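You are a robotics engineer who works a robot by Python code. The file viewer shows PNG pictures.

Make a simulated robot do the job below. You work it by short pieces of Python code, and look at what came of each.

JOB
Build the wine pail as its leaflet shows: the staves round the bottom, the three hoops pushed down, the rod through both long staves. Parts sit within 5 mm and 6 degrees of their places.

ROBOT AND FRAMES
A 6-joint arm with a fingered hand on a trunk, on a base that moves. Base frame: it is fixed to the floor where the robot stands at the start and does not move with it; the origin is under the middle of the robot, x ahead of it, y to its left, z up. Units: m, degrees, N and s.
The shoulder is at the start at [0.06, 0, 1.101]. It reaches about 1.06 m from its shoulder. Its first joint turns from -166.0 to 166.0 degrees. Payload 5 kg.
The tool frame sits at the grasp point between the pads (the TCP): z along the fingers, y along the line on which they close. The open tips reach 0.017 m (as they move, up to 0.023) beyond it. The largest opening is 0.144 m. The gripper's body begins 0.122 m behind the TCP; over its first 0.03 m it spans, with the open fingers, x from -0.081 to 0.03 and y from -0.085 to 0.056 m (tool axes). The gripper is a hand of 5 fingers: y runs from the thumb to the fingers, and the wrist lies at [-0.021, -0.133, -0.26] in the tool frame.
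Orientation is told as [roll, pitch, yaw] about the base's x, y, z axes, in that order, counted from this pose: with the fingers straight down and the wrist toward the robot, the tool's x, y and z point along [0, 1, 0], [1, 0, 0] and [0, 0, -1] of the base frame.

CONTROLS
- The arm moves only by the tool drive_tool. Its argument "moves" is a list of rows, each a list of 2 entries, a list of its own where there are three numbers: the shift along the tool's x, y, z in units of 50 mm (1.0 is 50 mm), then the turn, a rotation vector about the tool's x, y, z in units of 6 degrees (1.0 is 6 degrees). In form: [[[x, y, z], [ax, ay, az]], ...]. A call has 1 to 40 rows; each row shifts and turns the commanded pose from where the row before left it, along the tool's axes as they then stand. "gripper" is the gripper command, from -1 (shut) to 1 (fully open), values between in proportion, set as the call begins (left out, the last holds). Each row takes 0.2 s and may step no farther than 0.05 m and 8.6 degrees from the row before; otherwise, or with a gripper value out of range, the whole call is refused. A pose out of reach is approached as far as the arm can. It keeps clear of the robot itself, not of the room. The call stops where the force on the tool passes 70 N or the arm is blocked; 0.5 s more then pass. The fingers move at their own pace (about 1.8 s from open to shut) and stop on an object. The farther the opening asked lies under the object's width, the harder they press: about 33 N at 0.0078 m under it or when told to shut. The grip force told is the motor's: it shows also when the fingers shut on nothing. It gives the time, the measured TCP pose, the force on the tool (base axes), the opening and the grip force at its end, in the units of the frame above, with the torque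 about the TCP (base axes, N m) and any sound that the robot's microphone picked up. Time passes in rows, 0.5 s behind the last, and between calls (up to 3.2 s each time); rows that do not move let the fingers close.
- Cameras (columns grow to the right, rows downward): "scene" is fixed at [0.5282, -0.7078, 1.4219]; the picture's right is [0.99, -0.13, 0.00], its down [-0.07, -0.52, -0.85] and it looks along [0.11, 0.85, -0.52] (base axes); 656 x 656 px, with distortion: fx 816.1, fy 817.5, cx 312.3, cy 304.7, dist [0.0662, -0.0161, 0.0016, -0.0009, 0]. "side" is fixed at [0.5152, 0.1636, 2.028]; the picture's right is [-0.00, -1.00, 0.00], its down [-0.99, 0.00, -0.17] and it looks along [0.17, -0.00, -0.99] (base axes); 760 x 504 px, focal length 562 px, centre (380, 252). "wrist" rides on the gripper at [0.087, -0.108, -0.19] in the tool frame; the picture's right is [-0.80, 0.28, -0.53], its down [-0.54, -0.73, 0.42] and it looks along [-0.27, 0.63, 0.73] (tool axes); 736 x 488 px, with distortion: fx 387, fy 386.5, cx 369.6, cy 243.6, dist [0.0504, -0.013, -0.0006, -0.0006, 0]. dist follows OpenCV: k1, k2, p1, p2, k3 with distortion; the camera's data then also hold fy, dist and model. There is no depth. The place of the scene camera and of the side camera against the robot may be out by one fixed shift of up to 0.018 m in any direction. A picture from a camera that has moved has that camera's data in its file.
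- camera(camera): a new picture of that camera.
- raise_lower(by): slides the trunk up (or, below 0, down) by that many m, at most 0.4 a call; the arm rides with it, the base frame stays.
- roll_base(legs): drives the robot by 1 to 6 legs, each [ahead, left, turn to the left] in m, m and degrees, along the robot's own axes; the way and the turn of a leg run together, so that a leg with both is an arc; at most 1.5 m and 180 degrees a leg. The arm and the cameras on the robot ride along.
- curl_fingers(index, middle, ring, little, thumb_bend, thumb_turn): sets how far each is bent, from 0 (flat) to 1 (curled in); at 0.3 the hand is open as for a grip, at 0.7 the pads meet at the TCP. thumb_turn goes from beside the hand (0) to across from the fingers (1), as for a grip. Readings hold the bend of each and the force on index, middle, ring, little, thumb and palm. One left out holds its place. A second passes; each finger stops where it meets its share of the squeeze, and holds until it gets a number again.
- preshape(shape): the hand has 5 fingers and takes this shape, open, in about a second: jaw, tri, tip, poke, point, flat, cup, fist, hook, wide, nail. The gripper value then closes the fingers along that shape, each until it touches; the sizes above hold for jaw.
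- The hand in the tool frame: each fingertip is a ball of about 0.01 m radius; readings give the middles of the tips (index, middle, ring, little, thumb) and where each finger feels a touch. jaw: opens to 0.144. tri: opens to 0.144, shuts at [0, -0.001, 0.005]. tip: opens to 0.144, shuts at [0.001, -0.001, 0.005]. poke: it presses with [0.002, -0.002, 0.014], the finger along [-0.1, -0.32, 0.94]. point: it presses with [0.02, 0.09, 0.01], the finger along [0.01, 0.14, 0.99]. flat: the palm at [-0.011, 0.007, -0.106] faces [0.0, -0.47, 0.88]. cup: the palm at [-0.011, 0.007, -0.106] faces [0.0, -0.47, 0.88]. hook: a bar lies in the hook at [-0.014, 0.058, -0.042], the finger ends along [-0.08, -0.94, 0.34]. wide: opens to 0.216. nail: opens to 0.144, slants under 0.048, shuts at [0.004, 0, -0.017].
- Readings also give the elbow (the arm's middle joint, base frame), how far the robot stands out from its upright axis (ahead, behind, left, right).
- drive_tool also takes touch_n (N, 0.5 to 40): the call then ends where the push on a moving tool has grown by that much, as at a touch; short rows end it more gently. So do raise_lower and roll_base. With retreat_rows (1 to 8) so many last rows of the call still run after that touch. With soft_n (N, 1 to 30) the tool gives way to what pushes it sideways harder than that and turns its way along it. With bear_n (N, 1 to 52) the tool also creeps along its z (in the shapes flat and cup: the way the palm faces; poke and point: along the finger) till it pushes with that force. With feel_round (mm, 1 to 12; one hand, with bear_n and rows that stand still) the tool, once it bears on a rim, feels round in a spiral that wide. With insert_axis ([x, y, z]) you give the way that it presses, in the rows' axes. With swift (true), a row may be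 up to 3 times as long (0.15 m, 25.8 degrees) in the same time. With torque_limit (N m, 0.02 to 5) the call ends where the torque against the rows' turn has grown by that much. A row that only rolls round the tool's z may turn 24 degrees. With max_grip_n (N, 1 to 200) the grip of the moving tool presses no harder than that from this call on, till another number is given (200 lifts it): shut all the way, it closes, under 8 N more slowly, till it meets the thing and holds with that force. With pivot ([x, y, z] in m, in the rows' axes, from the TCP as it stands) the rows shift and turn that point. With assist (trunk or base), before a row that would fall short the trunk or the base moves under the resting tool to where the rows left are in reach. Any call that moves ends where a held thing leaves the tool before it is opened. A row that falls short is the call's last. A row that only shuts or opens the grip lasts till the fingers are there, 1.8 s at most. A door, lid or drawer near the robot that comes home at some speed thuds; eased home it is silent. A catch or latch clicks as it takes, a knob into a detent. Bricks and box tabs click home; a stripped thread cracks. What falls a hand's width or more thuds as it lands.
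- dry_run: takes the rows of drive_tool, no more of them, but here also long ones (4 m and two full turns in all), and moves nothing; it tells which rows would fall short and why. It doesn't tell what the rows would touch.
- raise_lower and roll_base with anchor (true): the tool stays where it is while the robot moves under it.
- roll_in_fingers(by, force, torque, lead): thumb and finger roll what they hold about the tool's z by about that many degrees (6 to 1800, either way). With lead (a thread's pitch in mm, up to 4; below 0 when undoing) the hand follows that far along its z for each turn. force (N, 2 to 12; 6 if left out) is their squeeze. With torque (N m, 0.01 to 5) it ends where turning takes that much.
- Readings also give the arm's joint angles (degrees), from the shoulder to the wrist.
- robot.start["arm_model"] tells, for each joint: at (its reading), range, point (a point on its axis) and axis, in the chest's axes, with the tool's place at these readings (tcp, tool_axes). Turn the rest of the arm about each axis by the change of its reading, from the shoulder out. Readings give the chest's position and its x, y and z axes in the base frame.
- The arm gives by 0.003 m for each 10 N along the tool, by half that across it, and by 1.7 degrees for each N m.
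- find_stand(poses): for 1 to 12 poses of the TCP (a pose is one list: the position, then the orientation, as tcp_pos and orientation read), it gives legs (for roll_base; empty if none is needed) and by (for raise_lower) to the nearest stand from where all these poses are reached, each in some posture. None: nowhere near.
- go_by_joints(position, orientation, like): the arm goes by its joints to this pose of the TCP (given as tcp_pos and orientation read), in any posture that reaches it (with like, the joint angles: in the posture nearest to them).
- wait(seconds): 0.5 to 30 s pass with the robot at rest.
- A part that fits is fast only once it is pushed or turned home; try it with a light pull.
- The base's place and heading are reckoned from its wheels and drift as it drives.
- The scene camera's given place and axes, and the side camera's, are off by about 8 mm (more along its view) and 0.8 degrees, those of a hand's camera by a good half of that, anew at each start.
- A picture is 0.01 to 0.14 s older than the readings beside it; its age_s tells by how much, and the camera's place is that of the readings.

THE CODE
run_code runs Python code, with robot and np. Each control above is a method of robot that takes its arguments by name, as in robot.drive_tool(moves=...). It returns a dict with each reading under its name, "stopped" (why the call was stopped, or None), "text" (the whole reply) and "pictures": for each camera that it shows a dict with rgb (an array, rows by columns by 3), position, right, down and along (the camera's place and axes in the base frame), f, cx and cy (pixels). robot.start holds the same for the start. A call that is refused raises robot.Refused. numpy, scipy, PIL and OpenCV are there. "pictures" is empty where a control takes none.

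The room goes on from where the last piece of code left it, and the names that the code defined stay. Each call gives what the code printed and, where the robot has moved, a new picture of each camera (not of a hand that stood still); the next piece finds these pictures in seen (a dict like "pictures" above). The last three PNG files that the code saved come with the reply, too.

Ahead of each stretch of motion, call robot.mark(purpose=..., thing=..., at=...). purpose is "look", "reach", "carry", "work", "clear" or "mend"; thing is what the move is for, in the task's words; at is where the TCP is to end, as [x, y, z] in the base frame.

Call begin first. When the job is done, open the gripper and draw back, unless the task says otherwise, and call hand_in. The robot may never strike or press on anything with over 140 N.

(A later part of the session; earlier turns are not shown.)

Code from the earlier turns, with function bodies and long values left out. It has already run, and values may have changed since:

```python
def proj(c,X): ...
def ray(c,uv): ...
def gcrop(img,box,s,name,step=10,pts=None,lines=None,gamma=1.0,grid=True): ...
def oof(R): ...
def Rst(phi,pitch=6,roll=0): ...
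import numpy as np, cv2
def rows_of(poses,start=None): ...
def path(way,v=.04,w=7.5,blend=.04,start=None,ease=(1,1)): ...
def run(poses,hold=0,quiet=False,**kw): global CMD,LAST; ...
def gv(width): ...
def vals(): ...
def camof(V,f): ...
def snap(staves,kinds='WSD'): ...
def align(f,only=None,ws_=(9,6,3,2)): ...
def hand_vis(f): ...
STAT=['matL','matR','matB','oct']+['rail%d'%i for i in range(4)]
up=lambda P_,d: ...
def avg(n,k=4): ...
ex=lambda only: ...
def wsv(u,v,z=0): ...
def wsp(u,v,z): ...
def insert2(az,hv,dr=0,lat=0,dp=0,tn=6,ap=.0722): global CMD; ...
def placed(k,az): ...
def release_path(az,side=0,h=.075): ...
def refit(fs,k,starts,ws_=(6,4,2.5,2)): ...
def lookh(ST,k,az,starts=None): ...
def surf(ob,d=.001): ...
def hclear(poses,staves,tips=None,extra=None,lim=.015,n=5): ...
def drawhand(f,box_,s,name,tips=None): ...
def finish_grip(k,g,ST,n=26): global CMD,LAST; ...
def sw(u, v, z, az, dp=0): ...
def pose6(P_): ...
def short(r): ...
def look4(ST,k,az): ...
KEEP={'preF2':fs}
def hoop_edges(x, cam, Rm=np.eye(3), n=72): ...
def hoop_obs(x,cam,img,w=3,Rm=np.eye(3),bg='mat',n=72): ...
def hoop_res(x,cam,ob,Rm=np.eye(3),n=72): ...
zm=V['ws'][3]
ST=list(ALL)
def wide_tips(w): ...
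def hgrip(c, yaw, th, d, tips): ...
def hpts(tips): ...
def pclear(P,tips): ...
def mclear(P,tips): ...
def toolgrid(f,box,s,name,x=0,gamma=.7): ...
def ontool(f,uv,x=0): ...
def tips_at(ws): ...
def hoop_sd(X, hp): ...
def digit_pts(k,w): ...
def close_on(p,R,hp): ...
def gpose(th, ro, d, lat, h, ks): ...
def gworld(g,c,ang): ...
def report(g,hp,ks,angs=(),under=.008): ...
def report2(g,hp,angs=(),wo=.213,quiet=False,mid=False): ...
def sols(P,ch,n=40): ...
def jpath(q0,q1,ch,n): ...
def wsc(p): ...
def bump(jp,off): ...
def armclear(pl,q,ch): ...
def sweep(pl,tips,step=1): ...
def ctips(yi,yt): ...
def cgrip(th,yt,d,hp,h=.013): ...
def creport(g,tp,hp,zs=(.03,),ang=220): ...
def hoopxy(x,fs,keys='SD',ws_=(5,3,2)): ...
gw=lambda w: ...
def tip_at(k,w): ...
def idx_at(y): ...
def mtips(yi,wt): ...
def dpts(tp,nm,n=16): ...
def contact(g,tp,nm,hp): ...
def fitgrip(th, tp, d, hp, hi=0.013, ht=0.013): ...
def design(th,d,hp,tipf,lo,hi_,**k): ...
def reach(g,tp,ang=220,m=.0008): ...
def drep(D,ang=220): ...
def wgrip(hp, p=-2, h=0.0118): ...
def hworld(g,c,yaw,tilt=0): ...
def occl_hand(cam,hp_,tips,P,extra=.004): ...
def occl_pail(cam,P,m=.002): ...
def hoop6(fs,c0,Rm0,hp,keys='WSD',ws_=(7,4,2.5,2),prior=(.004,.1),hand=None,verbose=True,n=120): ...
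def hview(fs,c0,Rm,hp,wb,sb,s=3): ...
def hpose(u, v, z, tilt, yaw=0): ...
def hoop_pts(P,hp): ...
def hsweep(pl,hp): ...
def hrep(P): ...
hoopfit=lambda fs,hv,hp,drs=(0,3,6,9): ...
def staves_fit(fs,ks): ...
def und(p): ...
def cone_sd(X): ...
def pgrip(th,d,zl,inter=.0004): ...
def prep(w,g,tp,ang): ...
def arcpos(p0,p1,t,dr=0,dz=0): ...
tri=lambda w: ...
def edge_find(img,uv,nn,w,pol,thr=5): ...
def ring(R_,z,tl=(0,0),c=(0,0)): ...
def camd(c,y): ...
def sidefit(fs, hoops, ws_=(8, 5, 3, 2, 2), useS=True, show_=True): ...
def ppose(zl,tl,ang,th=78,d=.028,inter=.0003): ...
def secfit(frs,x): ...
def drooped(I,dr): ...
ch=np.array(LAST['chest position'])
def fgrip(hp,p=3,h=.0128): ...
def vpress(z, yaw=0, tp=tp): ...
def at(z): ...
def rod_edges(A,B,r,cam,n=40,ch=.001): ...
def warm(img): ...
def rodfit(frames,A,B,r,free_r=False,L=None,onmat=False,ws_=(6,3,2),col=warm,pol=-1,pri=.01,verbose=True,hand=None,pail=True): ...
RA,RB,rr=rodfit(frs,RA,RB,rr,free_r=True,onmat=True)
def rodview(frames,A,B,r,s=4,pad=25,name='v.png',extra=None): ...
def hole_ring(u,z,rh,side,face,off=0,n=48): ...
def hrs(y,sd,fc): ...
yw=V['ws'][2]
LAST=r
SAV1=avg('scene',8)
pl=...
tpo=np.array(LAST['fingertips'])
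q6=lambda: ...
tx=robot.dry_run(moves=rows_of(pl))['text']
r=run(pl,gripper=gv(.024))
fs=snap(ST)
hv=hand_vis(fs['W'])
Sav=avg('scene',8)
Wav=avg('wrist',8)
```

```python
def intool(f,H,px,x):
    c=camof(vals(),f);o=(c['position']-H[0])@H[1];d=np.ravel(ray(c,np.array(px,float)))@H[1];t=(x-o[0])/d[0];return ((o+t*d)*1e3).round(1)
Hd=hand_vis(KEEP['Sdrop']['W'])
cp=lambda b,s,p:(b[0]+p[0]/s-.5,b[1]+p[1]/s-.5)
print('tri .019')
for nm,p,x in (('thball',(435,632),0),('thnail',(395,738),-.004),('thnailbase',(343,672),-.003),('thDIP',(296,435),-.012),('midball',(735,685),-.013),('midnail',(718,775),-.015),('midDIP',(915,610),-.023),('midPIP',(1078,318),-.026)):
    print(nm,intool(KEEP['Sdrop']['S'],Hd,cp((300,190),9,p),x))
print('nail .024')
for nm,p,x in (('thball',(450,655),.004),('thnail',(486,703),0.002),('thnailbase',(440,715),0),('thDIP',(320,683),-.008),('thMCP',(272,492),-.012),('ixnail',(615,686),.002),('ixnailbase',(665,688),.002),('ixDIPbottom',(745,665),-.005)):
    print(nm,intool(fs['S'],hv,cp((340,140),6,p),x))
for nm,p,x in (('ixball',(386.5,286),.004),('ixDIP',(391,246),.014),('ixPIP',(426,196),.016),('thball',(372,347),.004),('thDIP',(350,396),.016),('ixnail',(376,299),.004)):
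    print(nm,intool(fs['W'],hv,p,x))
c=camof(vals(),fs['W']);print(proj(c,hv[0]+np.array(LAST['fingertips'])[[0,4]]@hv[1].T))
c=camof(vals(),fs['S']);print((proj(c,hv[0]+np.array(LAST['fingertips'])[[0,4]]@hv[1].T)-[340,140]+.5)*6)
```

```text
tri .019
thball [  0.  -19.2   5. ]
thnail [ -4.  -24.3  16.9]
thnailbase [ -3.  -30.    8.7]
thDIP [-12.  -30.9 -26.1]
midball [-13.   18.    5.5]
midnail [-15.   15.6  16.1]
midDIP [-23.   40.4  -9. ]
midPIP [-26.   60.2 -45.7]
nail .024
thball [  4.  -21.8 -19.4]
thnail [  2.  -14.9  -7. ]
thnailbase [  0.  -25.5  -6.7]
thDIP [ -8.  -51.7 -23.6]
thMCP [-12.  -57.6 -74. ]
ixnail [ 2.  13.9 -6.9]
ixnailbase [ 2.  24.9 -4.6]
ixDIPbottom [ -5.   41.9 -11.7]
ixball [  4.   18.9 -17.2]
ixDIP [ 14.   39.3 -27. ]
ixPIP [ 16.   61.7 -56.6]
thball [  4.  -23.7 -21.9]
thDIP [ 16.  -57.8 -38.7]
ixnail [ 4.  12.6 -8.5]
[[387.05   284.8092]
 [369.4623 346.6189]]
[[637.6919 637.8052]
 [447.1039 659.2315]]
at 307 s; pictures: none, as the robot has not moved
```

```python
CMD=list(hv)
Rv=Rst(yw,0,0)
pl=path([(wsp(.096,.234,.058),Rv),(wsp(.096,.237,.040),Rv)],v=.018,w=3,blend=.012)
print(len(pl),[(wsc(P[0])*1e3).round(0) for P in pl]); print(armclear(pl,q6(),ch)[1], armclear(pl,q6(),ch)[0][-1])
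robot.mark(purpose='reach',thing='rod',at=[float(x) for x in pl[-1][0]])
r=run(pl,gripper=gv(.100),touch_n=None) if False else run(pl,gripper=gv(.100))
print(r['fingertips'],r['bend'])
fs=snap(ST); KEEP['rodhov2']=fs
align(fs['W'],only=STAT); hv=hand_vis(fs['W']); print(wsc(hv[0]), wsc(pl[-1][0]),oof(hv[1]),oof(pl[-1][1]))
X=hv[0]+np.array(r['fingertips'])[[0,4]]@hv[1].T;print([(wsc(x)*1e3).round(1) for x in X])
Sav=avg('scene',8)
gcrop(Sav,(310,170,450,320),7,'v.png',gamma=.7,grid=False)
```

```text
8 [array([166., 184.,  57.]), array([155., 192.,  57.]), array([141., 202.,  57.]), array([127., 212.,  58.]), array([113., 222.,  58.]), array([ 99., 232.,  58.]), array([ 96., 236.,  47.]), array([ 96., 237.,  40.])]
61 [-38.033   22.7753 104.8204 -59.245   40.4299  71.9448   0.       0.0769]
{'stopped': None, 'clock': 309.7, 'tcp_pos': [0.7644, 0.2813, 0.8739], 'orientation': [-0.1, -0.2, -7.9], 'contact_force': [-0.9, 0.6, 0.5], 'wrist_torque': [0.01, 0.0, 0.0], 'gripper_width': 0.0985, 'finger_force': 0.1, 'finger forces': [0.0, 0.0, 0.0, 0.1, 0.1, 0.0], 'joint angles': [-38.1, 22.6, 0.0, 104.5, -59.4, 41.1, 71.8]}
   joints allow a turn about the tool's z of [110.0, -20.0]
  off mm [ 2.1 -1.2  2. ] deg [-0.13 -0.18 -0.33]
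[[0.0007, 0.0604, 0.0059], [-0.0132, -0.006, -0.0664], [-0.0343, -0.01, -0.0799], [-0.0513, -0.0104, -0.0877], [0.0008, -0.0614, 0.0036]] [0.42, 0.93, 0.95, 0.96, 0.43, 0.99]
n225 [-0.0003 -0.0001 -0.0008 -0.0004 -0.0015  0.0012] 204 0.1
[0.0973 0.237  0.0418] [0.096 0.237 0.04 ] [-0.1401 -0.1401 -7.8443] [ 0.      0.     -7.5703]
[array([157.8, 237.4,  36.1]), array([ 36. , 238.1,  38.1])]
at 310 s; pictures: scene, wrist, side, v.png
```

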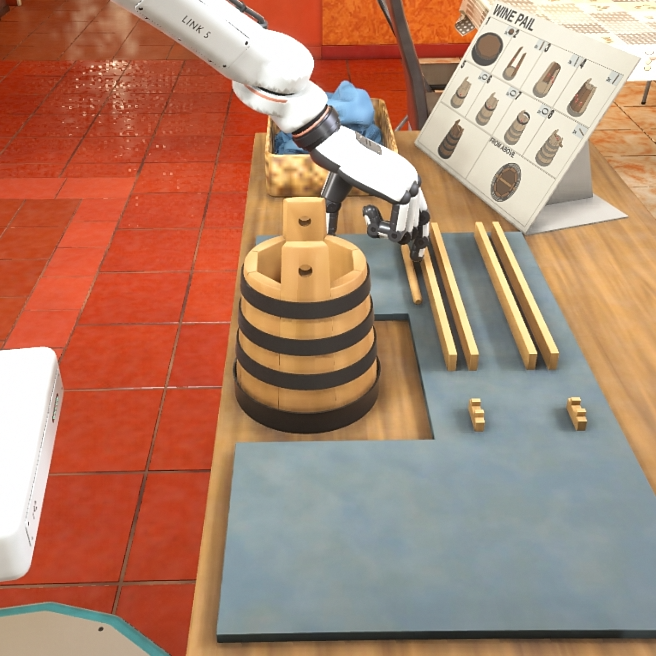

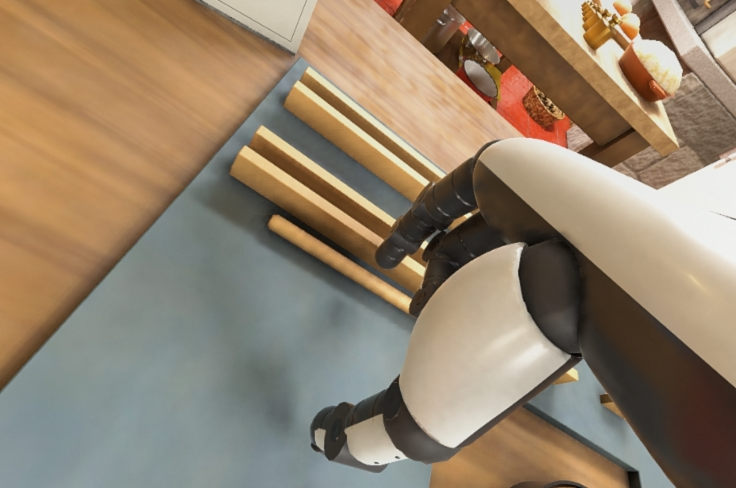

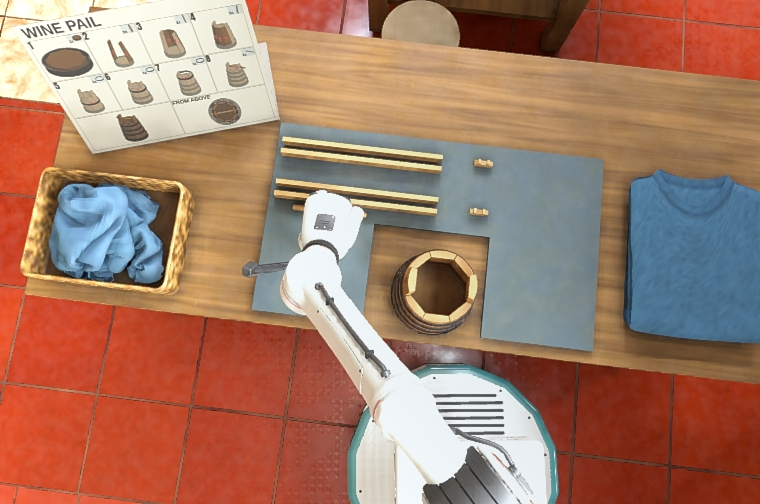

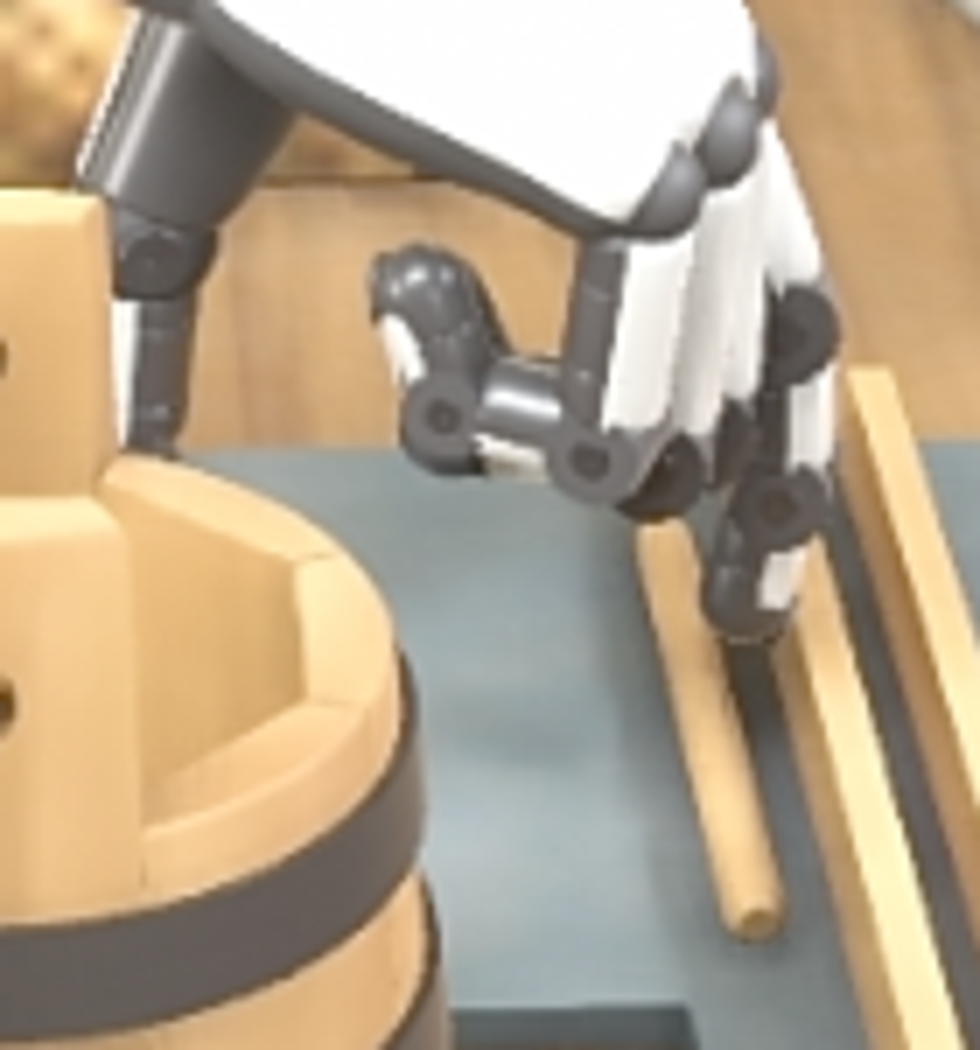

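```python
IX=np.array([.0007,.0604,.0059]); Rv=hv[1].copy(); CMD=list(hv)
ixp=lambda u,v,z:(wsp(u,v,z)-Rv@IX,Rv)
pl=[ixp(.1577,.2374,z) for z in (.032,.027,.023,.0205,.0188)]
robot.mark(purpose='work',thing='rod',at=[float(x) for x in ixp(.122,.2374,.012)[0]])
r=run(pl,touch_n=4); print(r['fingertips'])
def look(key=None):
    global fs,hv
    fs=snap(ST)
    if key: KEEP[key]=fs
    align(fs['W'],only=STAT); hv=hand_vis(fs['W']); print('tcp',(wsc(hv[0])*1e3).round(1),'cmd',(wsc(CMD[0])*1e3).round(1),oof(hv[1]).round(2))
    X=hv[0]+np.array(LAST['fingertips'])[[0,4]]@hv[1].T;print('tips',[(wsc(x)*1e3).round(1) for x in X])
look()
RA2,RB2,_=rodfit([fs['W'],fs['S'],fs['D']],RA,RB,.0059,L=.1587,onmat=True,hand=hv)
```

```text
{'stopped': None, 'clock': 311.1, 'tcp_pos': [0.7641, 0.2821, 0.8556], 'orientation': [-0.1, -0.3, -7.9], 'contact_force': [-0.1, 0.4, 1.7], 'wrist_torque': [-0.02, -0.13, 0.0], 'gripper_width': 0.0985, 'finger_force': 0.0, 'finger forces': [1.9, 0.0, 0.0, 0.0, 0.0, 0.0], 'joint angles': [-38.2, 24.1, 0.0, 105.2, -61.5, 39.5, 75.4]}
   touch [[0.0001, 0.0572, 0.0134], None, None, None, None]
   joints allow a turn about the tool's z of [120.0, -20.0]
  off mm [ 0.5 -0.2 -0.9] deg [ 0.02 -0.16 -0.06]
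[[0.0007, 0.0604, 0.0059], [-0.0132, -0.006, -0.0664], [-0.0343, -0.01, -0.0799], [-0.0513, -0.0104, -0.0877], [0.0008, -0.0614, 0.0036]]
n228 [ 0.0006 -0.     -0.0005  0.0003  0.0011  0.0018] 209 0.11
tcp [ 96.8 237.1  24.9] cmd [ 97.3 237.   24.6] [-0.18 -0.19 -7.84]
tips [array([157.3, 237.5,  19.2]), array([ 35.4, 238.2,  21.1])]
[('W', 60, 0.0, 0.15, [0.2]), ('S', 64, 0.06, 0.17, [0.7]), ('D', 13, -0.02, 0.1, [-0.2])]
A [152.1 158.8   5.9] B [150.5 317.5   5.9] r 5.9 L 158.7
at 311 s; pictures: scene, wrist, side
```

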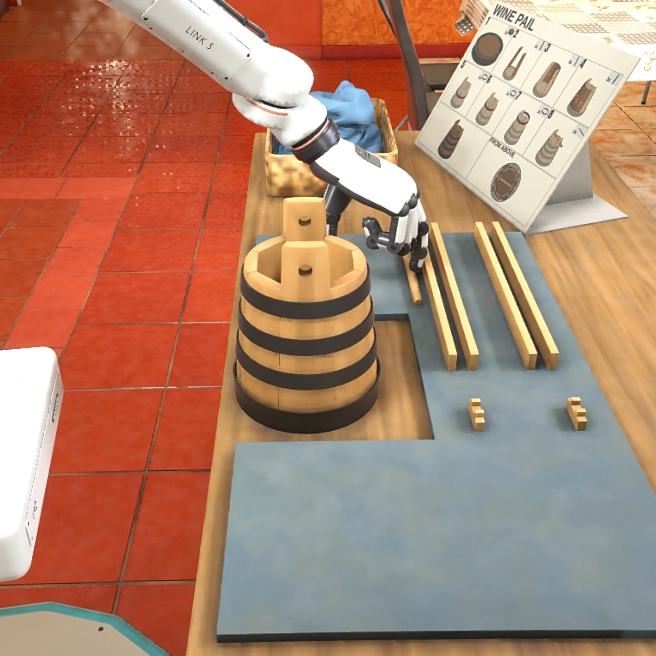

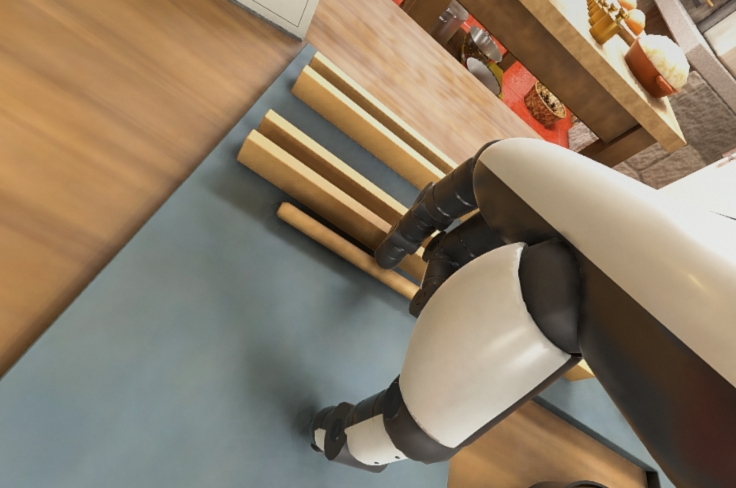

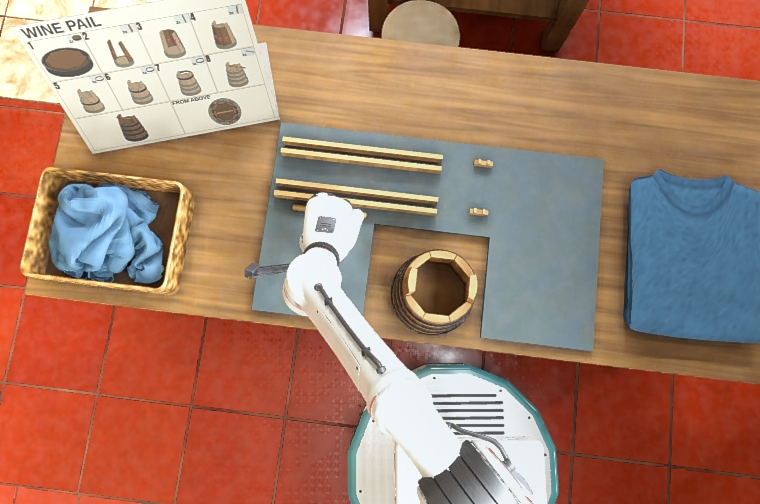

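```python
Rv=CMD[1]
th=np.radians([19,10,1,-8]);th0=np.radians(24)
way=[(.1577+ (.1513-.0146*(th0-t)+.0146*np.sin(t)-.1573),.0188+(.0146*np.cos(t)-.0146*np.cos(th0))) for t in th]
u1,z1=way[-1]
way+=[(u1-.004,z1+.0011),(u1-.0072,z1+.0017),(u1-.008,z1+.0022),(u1-.007,z1+.0065),(u1+.002,z1+.008),(.152,.027),(.1565,.0245)]
print(np.round(np.array(way)*1e3,1))
pl=[ixp(u,.2374,z) for u,z in way]
r=run(pl,touch_n=7)
look()
RA2,RB2,_=rodfit([fs['W'],fs['S'],fs['D']],RA+wsv(-.011,0,0),RB+wsv(-.011,0,0),.0059,L=.1587,onmat=True,hand=hv,ws_=(9,6,3,2))
```

```text
[[155.2  19.3]
 [150.7  19.8]
 [146.1  20.1]
 [141.5  19.9]
 [137.5  21. ]
 [134.3  21.6]
 [133.5  22.1]
 [134.5  26.4]
 [143.5  27.9]
 [152.   27. ]
 [156.5  24.5]]
{'stopped': None, 'clock': 314.0, 'tcp_pos': [0.7631, 0.2817, 0.8616], 'orientation': [-0.2, -0.1, -8.0], 'contact_force': [0.2, -0.2, -0.6], 'wrist_torque': [0.02, -0.03, -0.02], 'gripper_width': 0.1004, 'finger_force': 0.0, 'finger forces': [0.0, 0.0, 0.0, 0.0, 0.0, 0.1], 'joint angles': [-38.2, 23.6, 0.0, 105.0, -60.5, 40.0, 73.9]}
   joints allow a turn about the tool's z of [120.0, -20.0]
  off mm [ 0.7 -0.8 -0.6] deg [-0.05  0.05 -0.16]
n231 [ 0.0003  0.0003 -0.0008  0.0003 -0.001   0.0018] 206 0.1
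tcp [ 96.1 236.9  30.1] cmd [ 96.1 237.   30.3] [-0.2  -0.03 -7.85]
tips [array([156.5, 237.3,  24.2]), array([ 34.7, 238. ,  26.5])]
[('W', 66, -0.19, 0.19, [0.0]), ('S', 79, -0.07, 0.16, [1.0]), ('D', 13, -0.1, 0.11, [-0.1])]
A [144.5 158.7   5.9] B [142.8 317.4   5.9] r 5.9 L 158.7
at 314 s; pictures: scene, wrist, side
```

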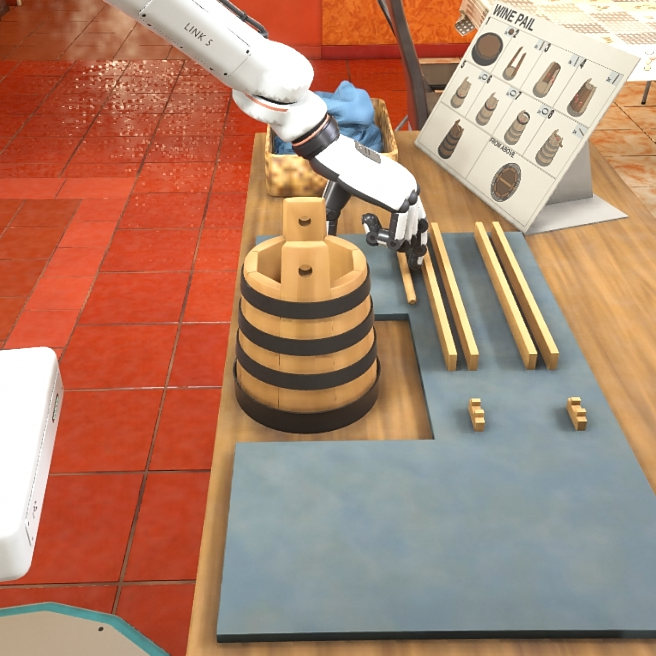

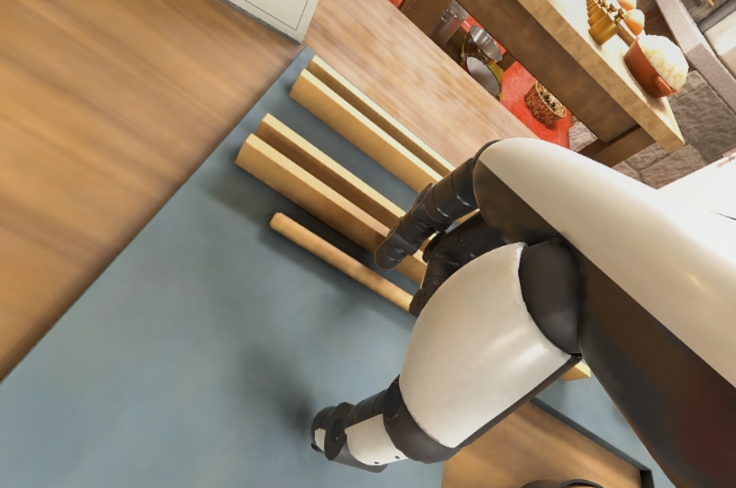

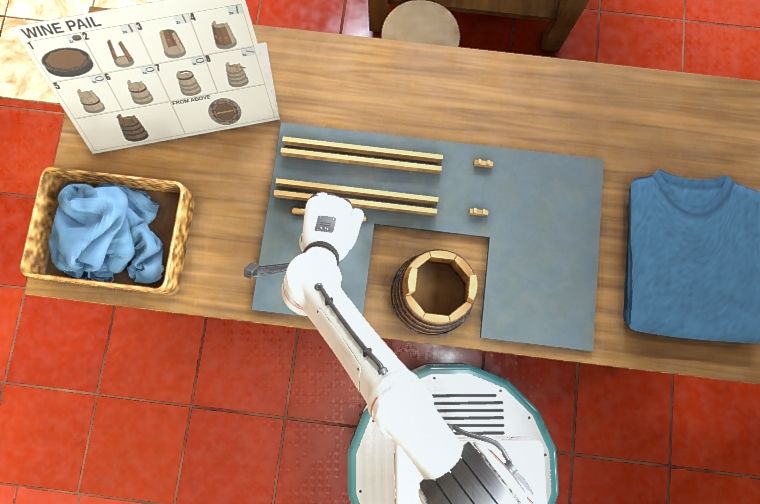

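```python
way=[(.1565,.020),(.1563,.016),(.1558,.0128),(.154,.0117)]+[(u,.0117) for u in np.linspace(.150,.118,8)]+[(.1165,.0117)]
pl=[ixp(u,.2374,z) for u,z in way]
r=run(pl,touch_n=4)
look()
du=wsc(hv[0]+hv[1]@IX)[0]-.0135-.1437
RA2,RB2,_=rodfit([fs['W'],fs['S'],fs['D']],RA2+wsv(du,0,0),RB2+wsv(du,0,0),.0059,L=.1587,onmat=True,hand=hv,ws_=(12,9,6,3,2))
rodview([fs['W'],fs['S']],RA2,RB2,.0059)
```

```text
{'stopped': None, 'clock': 316.9, 'tcp_pos': [0.7228, 0.2863, 0.8489], 'orientation': [-0.2, -0.2, -7.9], 'contact_force': [0.2, 0.1, -1.1], 'wrist_torque': [0.0, 0.0, -0.01], 'gripper_width': 0.1008, 'finger_force': 0.0, 'finger forces': [0.0, 0.0, 0.0, 0.1, 0.0, 0.0], 'joint angles': [-41.6, 21.1, 0.0, 111.1, -65.0, 39.9, 82.0]}
   joints allow a turn about the tool's z of [180.0, -20.0]
  off mm [ 0.1 -1.5 -0.5] deg [-0.07 -0.05 -0.06]
n234 [ 0.0001 -0.0008 -0.0011  0.0014  0.0013 -0.0005] 182 0.1
tcp [ 55.2 236.7  17.2] cmd [ 56.1 237.   17.5] [-0.08 -0.14 -7.86]
tips [array([115.6, 237.1,  11.5]), array([ -6.2, 237.8,  13.5])]
[('W', 61, -0.19, 0.2, [0.2]), ('S', 65, -0.02, 0.33, [0.7]), ('D', 13, -0.05, 0.15, [-0.1])]
A [100.6 158.2   5.9] B [ 98.6 316.9   5.9] r 5.9 L 158.7
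at 317 s; pictures: scene, wrist, side, v.png
```

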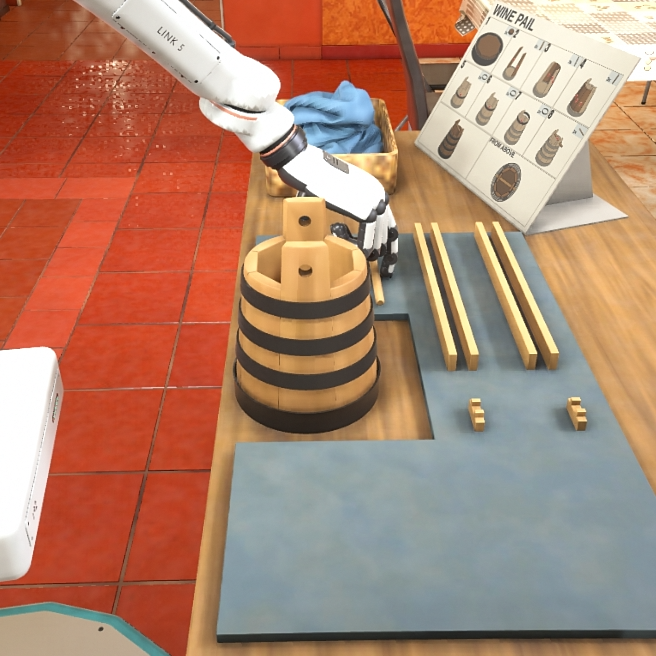

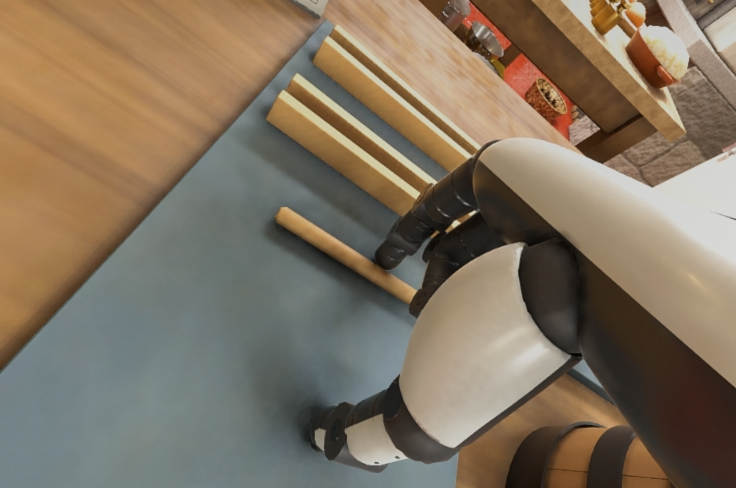

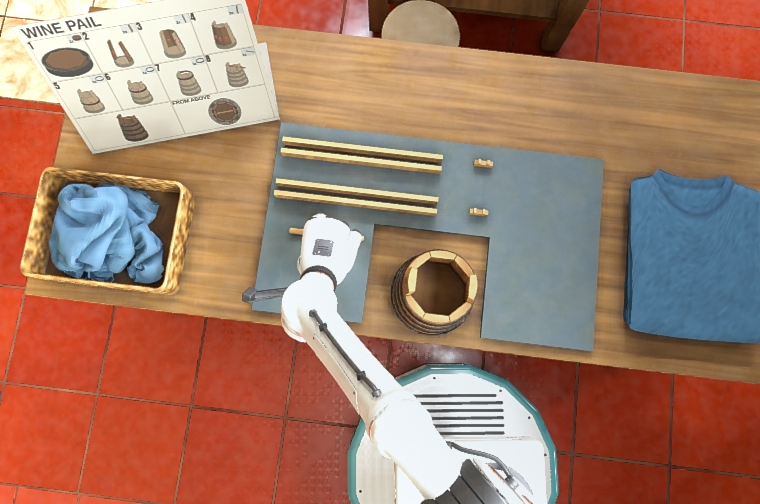

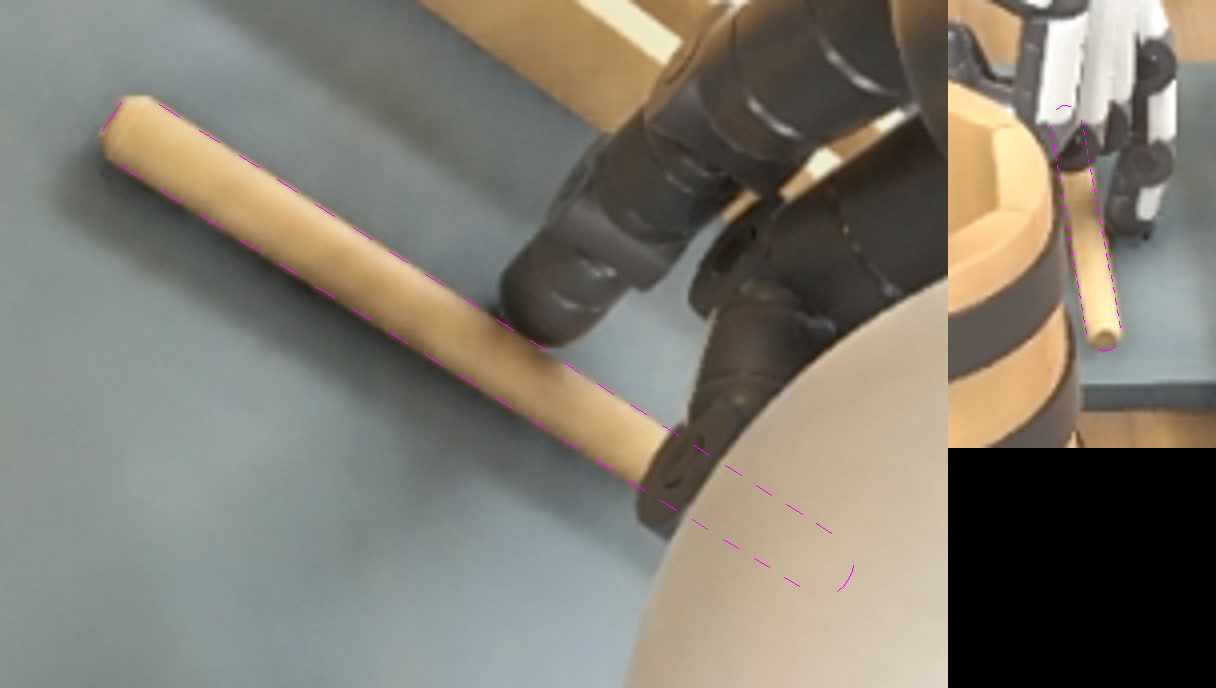

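```python
CMD=list(hv); RA,RB=RA2,RB2
dR=(RB-RA)/np.linalg.norm(RB-RA); Rg=Rst(np.degrees(np.arctan2(dR[1],dR[0]))-90,0,0)
PC=np.array([.0039,-.0005,0]); G0=RA+dR*.022
gp=lambda z:(np.r_[G0[:2],zm+z]-Rg@PC,Rg)
pa=path([(wsp(.074,.219,.028),Rg)],v=.014,w=3,ease=(1,0))
pb=path([gp(.028),gp(.008)],v=.010,w=3,blend=.01,start=pa[-1],ease=(0,1))
print(len(pa),len(pb),[(wsc(P[0])*1e3).round(0) for P in pa+pb],armclear(pa+pb+[gp(-.008)],q6(),ch)[1],sweep([gp(-.008)],np.array(LAST['fingertips'])))
print(robot.dry_run(moves=rows_of(pa+pb+[gp(-.008)]))['text'][:30])
robot.mark(purpose='reach',thing='rod',at=[float(x) for x in gp(-.0067)[0]])
r=run(pa,quiet=True)
r=run(pb,gripper=gv(.022)); print(r['fingertips'])
look('rodpre')
RA2,RB2,_=rodfit([fs['W'],fs['S'],fs['D']],RA,RB,.0059,L=.1587,onmat=True,hand=hv)
```

```text
3 8 [array([ 59., 233.,  19.]), array([ 65., 227.,  23.]), array([ 74., 219.,  28.]), array([ 79., 211.,  28.]), array([ 84., 203.,  28.]), array([ 89., 194.,  28.]), array([ 95., 186.,  28.]), array([100., 178.,  28.]), array([101., 176.,  19.]), array([101., 176.,  12.]), array([101., 176.,   8.])] 37 [(47, -23)]
every row is in reach
fingerti
{'stopped': None, 'clock': 320.1, 'tcp_pos': [0.7597, 0.2212, 0.8392], 'orientation': [-0.4, -0.1, -6.8], 'contact_force': [-0.5, -0.9, -0.9], 'wrist_torque': [0.03, -0.02, -0.01], 'gripper_width': 0.0227, 'finger_force': 0.0, 'finger forces': [0.1, 0.1, 0.0, 0.0, 0.1, 0.1], 'joint angles': [-32.5, 20.5, 0.0, 113.3, -64.5, 31.7, 78.2]}
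   joints allow a turn about the tool's z of [190.0, -20.0]
  off mm [ 0.5 -0.5 -0.7] deg [-0.41 -0.05  0.02]
[[0.0038, 0.0206, -0.0162], [-0.012, -0.0051, -0.0681], [-0.0343, -0.01, -0.0799], [-0.0513, -0.0104, -0.0877], [0.0019, -0.0226, -0.0182]]
n237 [ 0.0006 -0.0008 -0.0016  0.0011  0.0028 -0.0004] 233 0.11
tcp [100.2 176.4   8.2] cmd [100.9 176.3   8. ] [-0.22  0.17 -6.66]
tips [array([120.8, 180.5,  24.4]), array([ 77.7, 178. ,  26.5])]
[('W', 84, -0.2, 0.2, [-1.0, -0.0]), ('S', 56, 0.06, 0.23, [0.6, 0.4]), ('D', 53, -0.06, 0.13, [-0.1])]
A [100.5 158.2   5.9] B [ 98.8 316.9   5.9] r 5.9 L 158.7
at 320 s; pictures: scene, wrist, side
```

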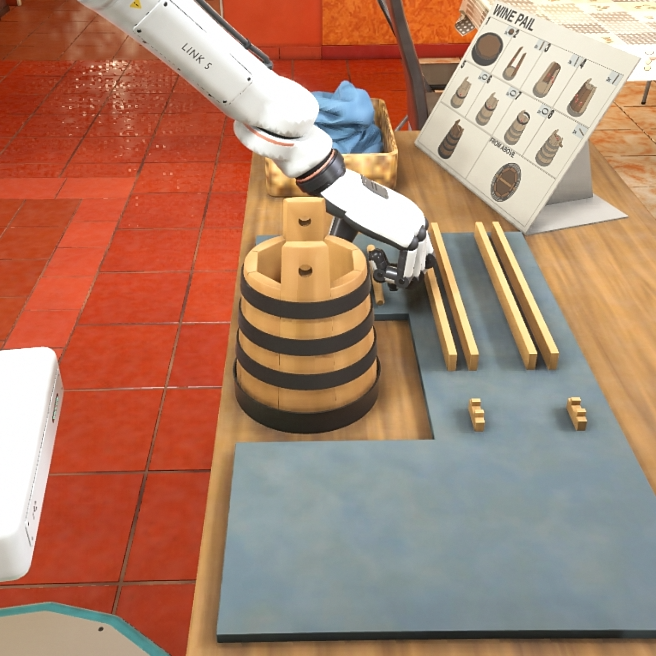

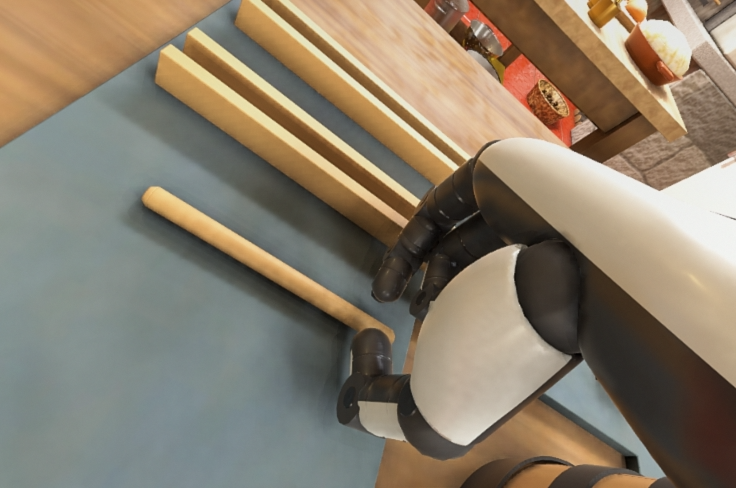

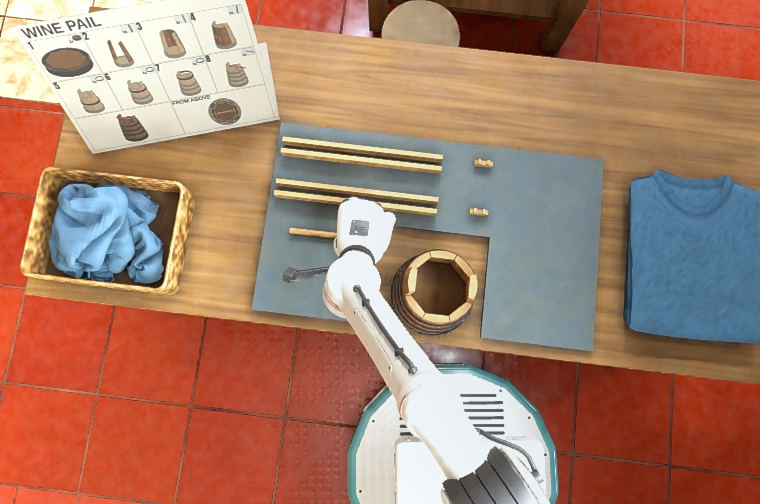

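```python
CMD=list(hv); RA,RB=RA2,RB2
dR=(RB-RA)/np.linalg.norm(RB-RA); Rg=Rst(np.degrees(np.arctan2(dR[1],dR[0]))-90,-1.3,0); G0=RA+dR*.022
PC=np.array([.003,-.0003,-.012])
gp=lambda z:(np.r_[G0[:2],zm+z]-Rg@PC,Rg)
pl=[gp(z) for z in (.016,.012,.009,.007,.0058,.0048,.004)]
r=run(pl,touch_n=3); print(wsc(r['tcp_pos']))
r=robot.drive_tool(moves=[[[0,0,0],[0,0,0]]]*3,gripper=-1,max_grip_n=5,bear_n=3); LAST=r; print(r['text'])
look('rodgrip')
RA2,RB2,_=rodfit([fs['W'],fs['S'],fs['D']],RA,RB,.0059,L=.1587,hand=hv)
gcrop(avg('wrist',4),(300,230,460,420),5,'v.png',gamma=.55,grid=False)
```

```text
{'stopped': "stopped in row 7: the force on the tool changed by as much as was asked; the commanded pose now lies on the row's line, as far along as the tool got", 'clock': 321.9, 'tcp_pos': [0.761, 0.2232, 0.8264], 'orientation': [0.1, -1.1, -6.8], 'contact_force': [-0.5, 0.5, 0.1], 'wrist_torque': [0.01, 0.01, 0.01], 'gripper_width': 0.0225, 'finger_force': 0.0, 'finger forces': [0.5, 0.0, 0.0, 0.1, 0.1, 0.0], 'joint angles': [-33.0, 21.8, 0.0, 114.4, -70.8, 30.3, 86.0]}
   touch [[0.0087, 0.0162, -0.006], None, None, None, None]
   joints allow a turn about the tool's z of [190.0, -20.0]
   stopped in row 7 the force on the tool changed by as much as was asked; the commanded pose now lies on the row's line, as far along as the tool got
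  off mm [1.7 0.6 2.5] deg [0.12 0.19 0.13]
[ 0.1025  0.178  -0.0055]
clock: 323.8
tcp_pos: [0.7608, 0.2232, 0.8263]
orientation: [0.1, -1.1, -6.9]
contact_force: [0.3, 0.2, 1.9]
mean force: [0.32, -0.08, 1.82]
wrist_torque: [0.02, 0.0, -0.02]
gripper_width: 0.0059
finger_force: 4.5
shape: nail
bend: [0.74, 0.99, 1.0, 1.0, 0.53, 1.0]
finger forces: [5.1, 0.0, 0.0, 0.0, 4.7, 0.1]
fingertips: [[0.0052, 0.0123, -0.0157], [-0.012, -0.0045, -0.0792], [-0.0356, -0.0095, -0.0887], [-0.0522, -0.0095, -0.097], [0.0031, -0.0141, -0.0177]]
touch: [[0.0047, 0.0046, -0.013], -, -, -, [0.0027, -0.0072, -0.0137]]
joint angles: [-33.0, 21.8, 0.0, 114.4, -70.9, 30.3, 86.1]
elbow: [0.3553, 0.047, 1.3541]
joints allow a turn about the tool's z of: [190.0, -20.0]
trunk travel left (down, up): [-0.449, 0.141]
robot x, y, heading: [0.1531, -0.0433, 0.2]
stands out: [0.677, 0.319, 0.388, 0.319]
chest position: [0.1575, -0.0434, 1.0402]
chest axes: [[1.0, -0.0012, -0.0009], [0.0012, 1.0, -0.0011], [0.0009, 0.0011, 1.0]]
n240 [ 0.0008  0.0006 -0.0009 -0.0008  0.006   0.0025] 223 0.1
tcp [100.5 178.1  -5.6] cmd [102.5 178.   -5.5] [ 0.21 -1.07 -6.64]
tips [array([112.4, 183.5,  10.3]), array([ 86. , 180.9,  11.8])]
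[('W', 74, -0.23, 0.23, [0.0]), ('S', 16, 0.21, 0.22, [0.2]), ('D', 53, -0.08, 0.09, [-0.0])]
A [ 99.2 158.6   6.5] B [ 96.1 317.3   4.7] r 5.9 L 158.7
at 324 s; pictures: scene, wrist, side, v.png
```

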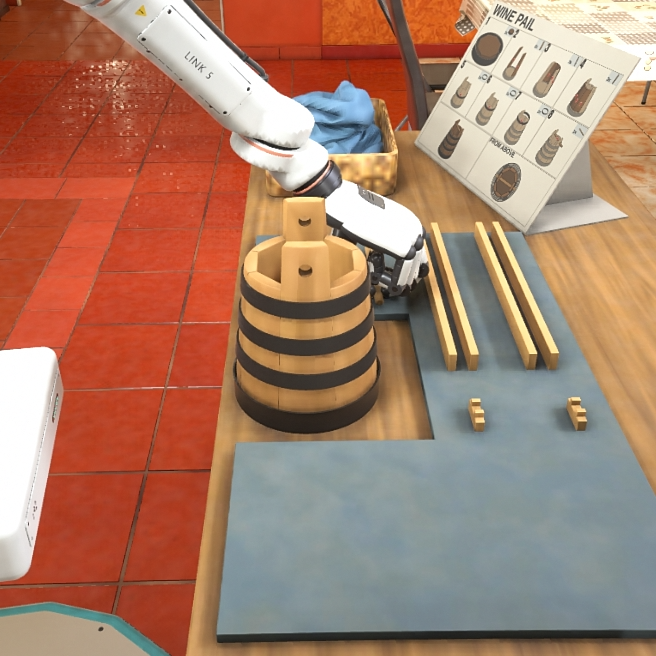

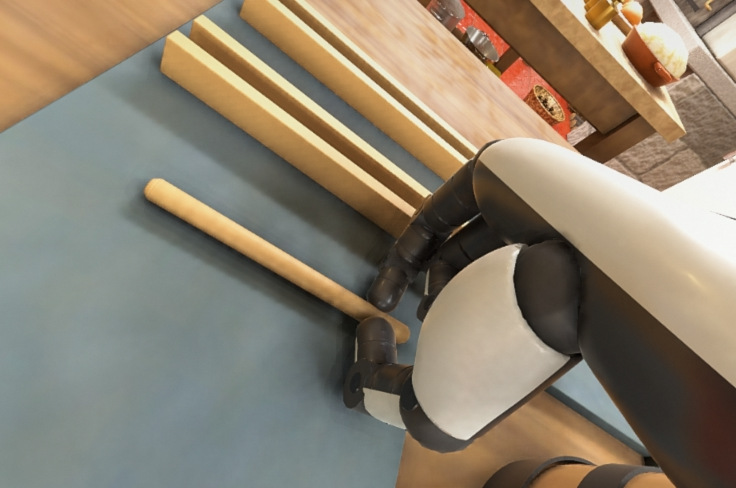

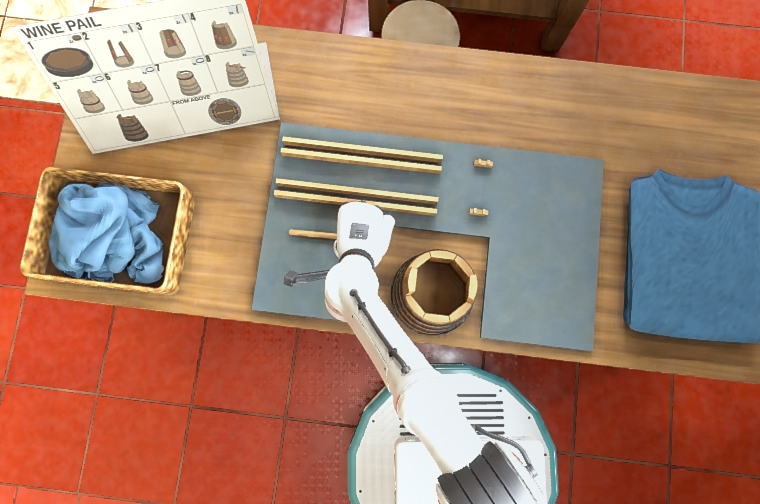

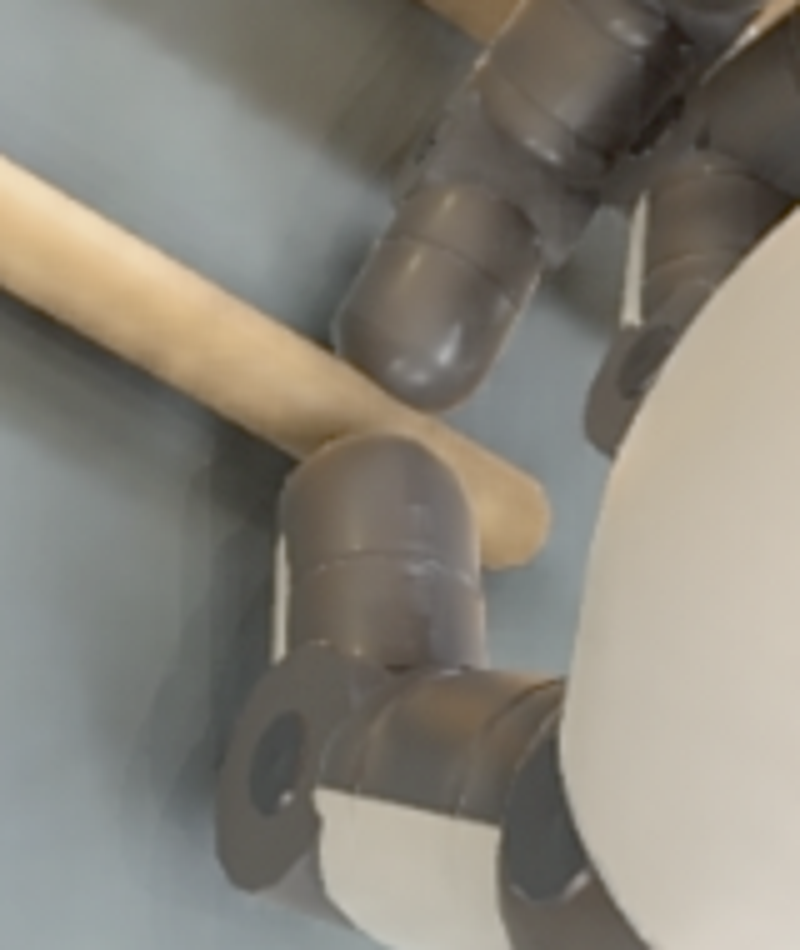

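```python
CMD=list(hv)
pl=[up(tuple(hv),d) for d in (.003,.009,.017,.025,.032)]
print([(wsc(P[0])*1e3).round(0) for P in pl])
robot.mark(purpose='carry',thing='rod',at=[float(x) for x in wsp(0,-.205,.170)])
r=run(pl); print(r['fingertips'])
look('rodlift')
dz=np.array([0,0,.032])
RA3,RB3,_=rodfit([fs['W'],fs['S'],fs['D']],RA2+dz,RB2+dz,.0059,L=.1587,hand=hv,ws_=(14,9,6,3,2))
rodview([fs['W'],fs['S'],fs['D']],RA3,RB3,.0059)
```

```text
[array([101., 178.,  -3.]), array([101., 178.,   3.]), array([101., 178.,  11.]), array([101., 178.,  19.]), array([101., 178.,  26.])]
{'stopped': None, 'clock': 325.2, 'tcp_pos': [0.7601, 0.2214, 0.8566], 'orientation': [0.1, -1.1, -6.9], 'contact_force': [-0.1, 0.2, 0.0], 'wrist_torque': [-0.01, -0.02, 0.01], 'gripper_width': 0.0051, 'finger_force': 5.7, 'finger forces': [3.8, 0.0, 0.0, 0.1, 3.6, 0.1], 'joint angles': [-32.9, 18.5, 0.0, 113.9, -65.1, 32.6, 78.2]}
   touch [[0.0015, 0.0041, -0.0103], None, None, None, [0.0005, -0.0058, -0.0115]]
   joints allow a turn about the tool's z of [190.0, -20.0]
  off mm [ 1.1 -2.1 -1.7] deg [-0.11 -0.01 -0.26]
[[0.0056, 0.011, -0.0159], [-0.012, -0.0039, -0.0808], [-0.0353, -0.0084, -0.0912], [-0.0515, -0.0084, -0.0978], [0.0031, -0.0141, -0.0177]]
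n243 [ 0.0018 -0.0003 -0.0009 -0.001   0.0015  0.0014] 260 0.11
tcp [100.4 176.9  25.7] cmd [100.5 178.1  26.4] [ 0.12 -1.15 -6.73]
tips [array([111. , 182.6,  41.8]), array([ 85.9, 179.8,  43.1])]
[('W', 75, -0.11, 0.16, [0.0]), ('S', 22, 0.27, 0.17, [0.0, -0.1]), ('D', 51, -0.06, 0.15, [0.1])]
A [ 99.8 157.4  39.7] B [ 92.7 312.2   5.3] r 5.9 L 158.7
at 325 s; pictures: scene, wrist, side
```

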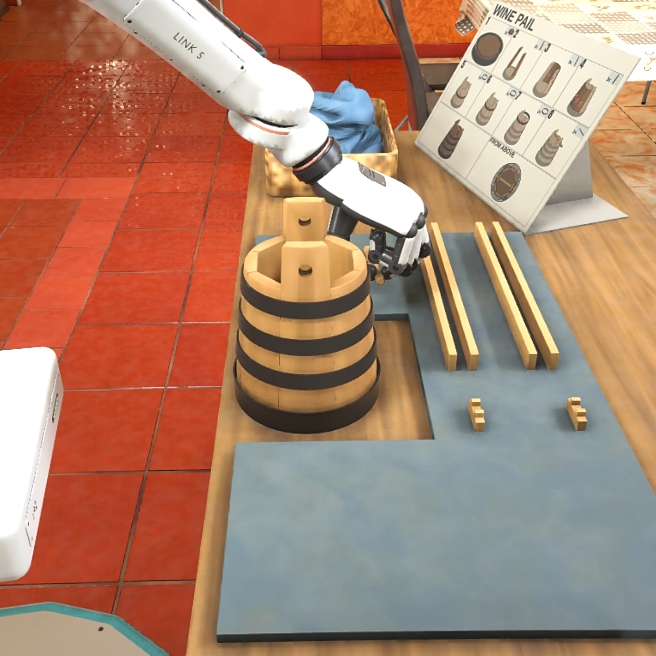

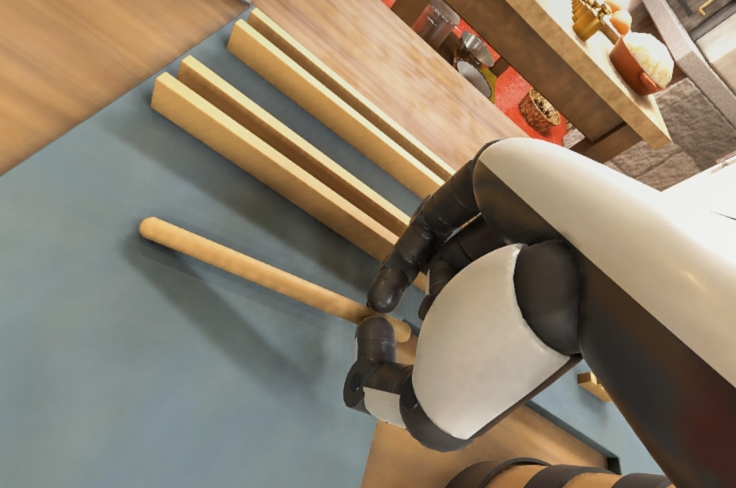

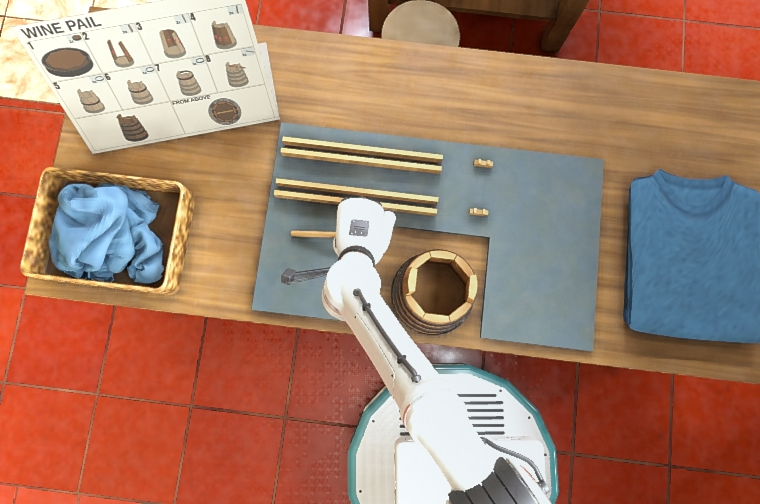

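```python
CMD=list(hv)
pl=[tuple(hv)]*3+[up(tuple(hv),d) for d in (.003,.008,.013)]
r=run(pl,gripper=-1,max_grip_n=18); print(r['fingertips'])
look('rodlift2')
dz=np.array([0,0,.013])
RA4,RB4,_=rodfit([fs['W'],fs['S'],fs['D']],RA3+dz,RB3+dz*.5,.0059,L=.1587,hand=hv,ws_=(14,9,6,3,2))
rodview([fs['W'],fs['S'],fs['D']],RA4,RB4,.0059)
```

```text
{'stopped': None, 'clock': 326.8, 'tcp_pos': [0.7601, 0.2216, 0.8695], 'orientation': [0.0, -1.2, -6.9], 'contact_force': [-0.1, -0.8, 0.0], 'wrist_torque': [-0.03, 0.01, -0.01], 'gripper_width': 0.0025, 'finger_force': 18.2, 'finger forces': [15.5, 0.0, 0.0, 0.0, 15.7, 0.1], 'joint angles': [-32.9, 17.2, 0.0, 113.4, -62.7, 33.7, 74.9]}
   touch [[0.0038, 0.0036, -0.0111], None, None, None, [0.0045, -0.0064, -0.0098]]
   joints allow a turn about the tool's z of [190.0, -20.0]
  off mm [ 1.3 -0.8 -1.1] deg [-0.13 -0.04 -0.17]
[[0.0072, 0.0098, -0.0158], [-0.0118, -0.003, -0.0833], [-0.0347, -0.0056, -0.093], [-0.0528, -0.007, -0.1004], [0.0045, -0.0143, -0.0177]]
n246 [ 0.0011 -0.0006  0.     -0.0001  0.0024  0.0015] 264 0.11
tcp [100.3 177.3  38.8] cmd [100.4 176.9  38.7] [ 0.09 -1.13 -6.7 ]
tips [array([109.7, 184.6,  54.8]), array([ 85.6, 181.6,  56.2])]
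[('W', 75, -0.08, 0.11, [-0.0]), ('S', 40, 0.24, 0.24, [0.0, 0.0]), ('D', 51, -0.07, 0.11, [-0.0])]
A [100.4 158.6  52.1] B [ 89.6 313.5  19.1] r 5.9 L 158.7
at 327 s; pictures: scene, wrist, side
```

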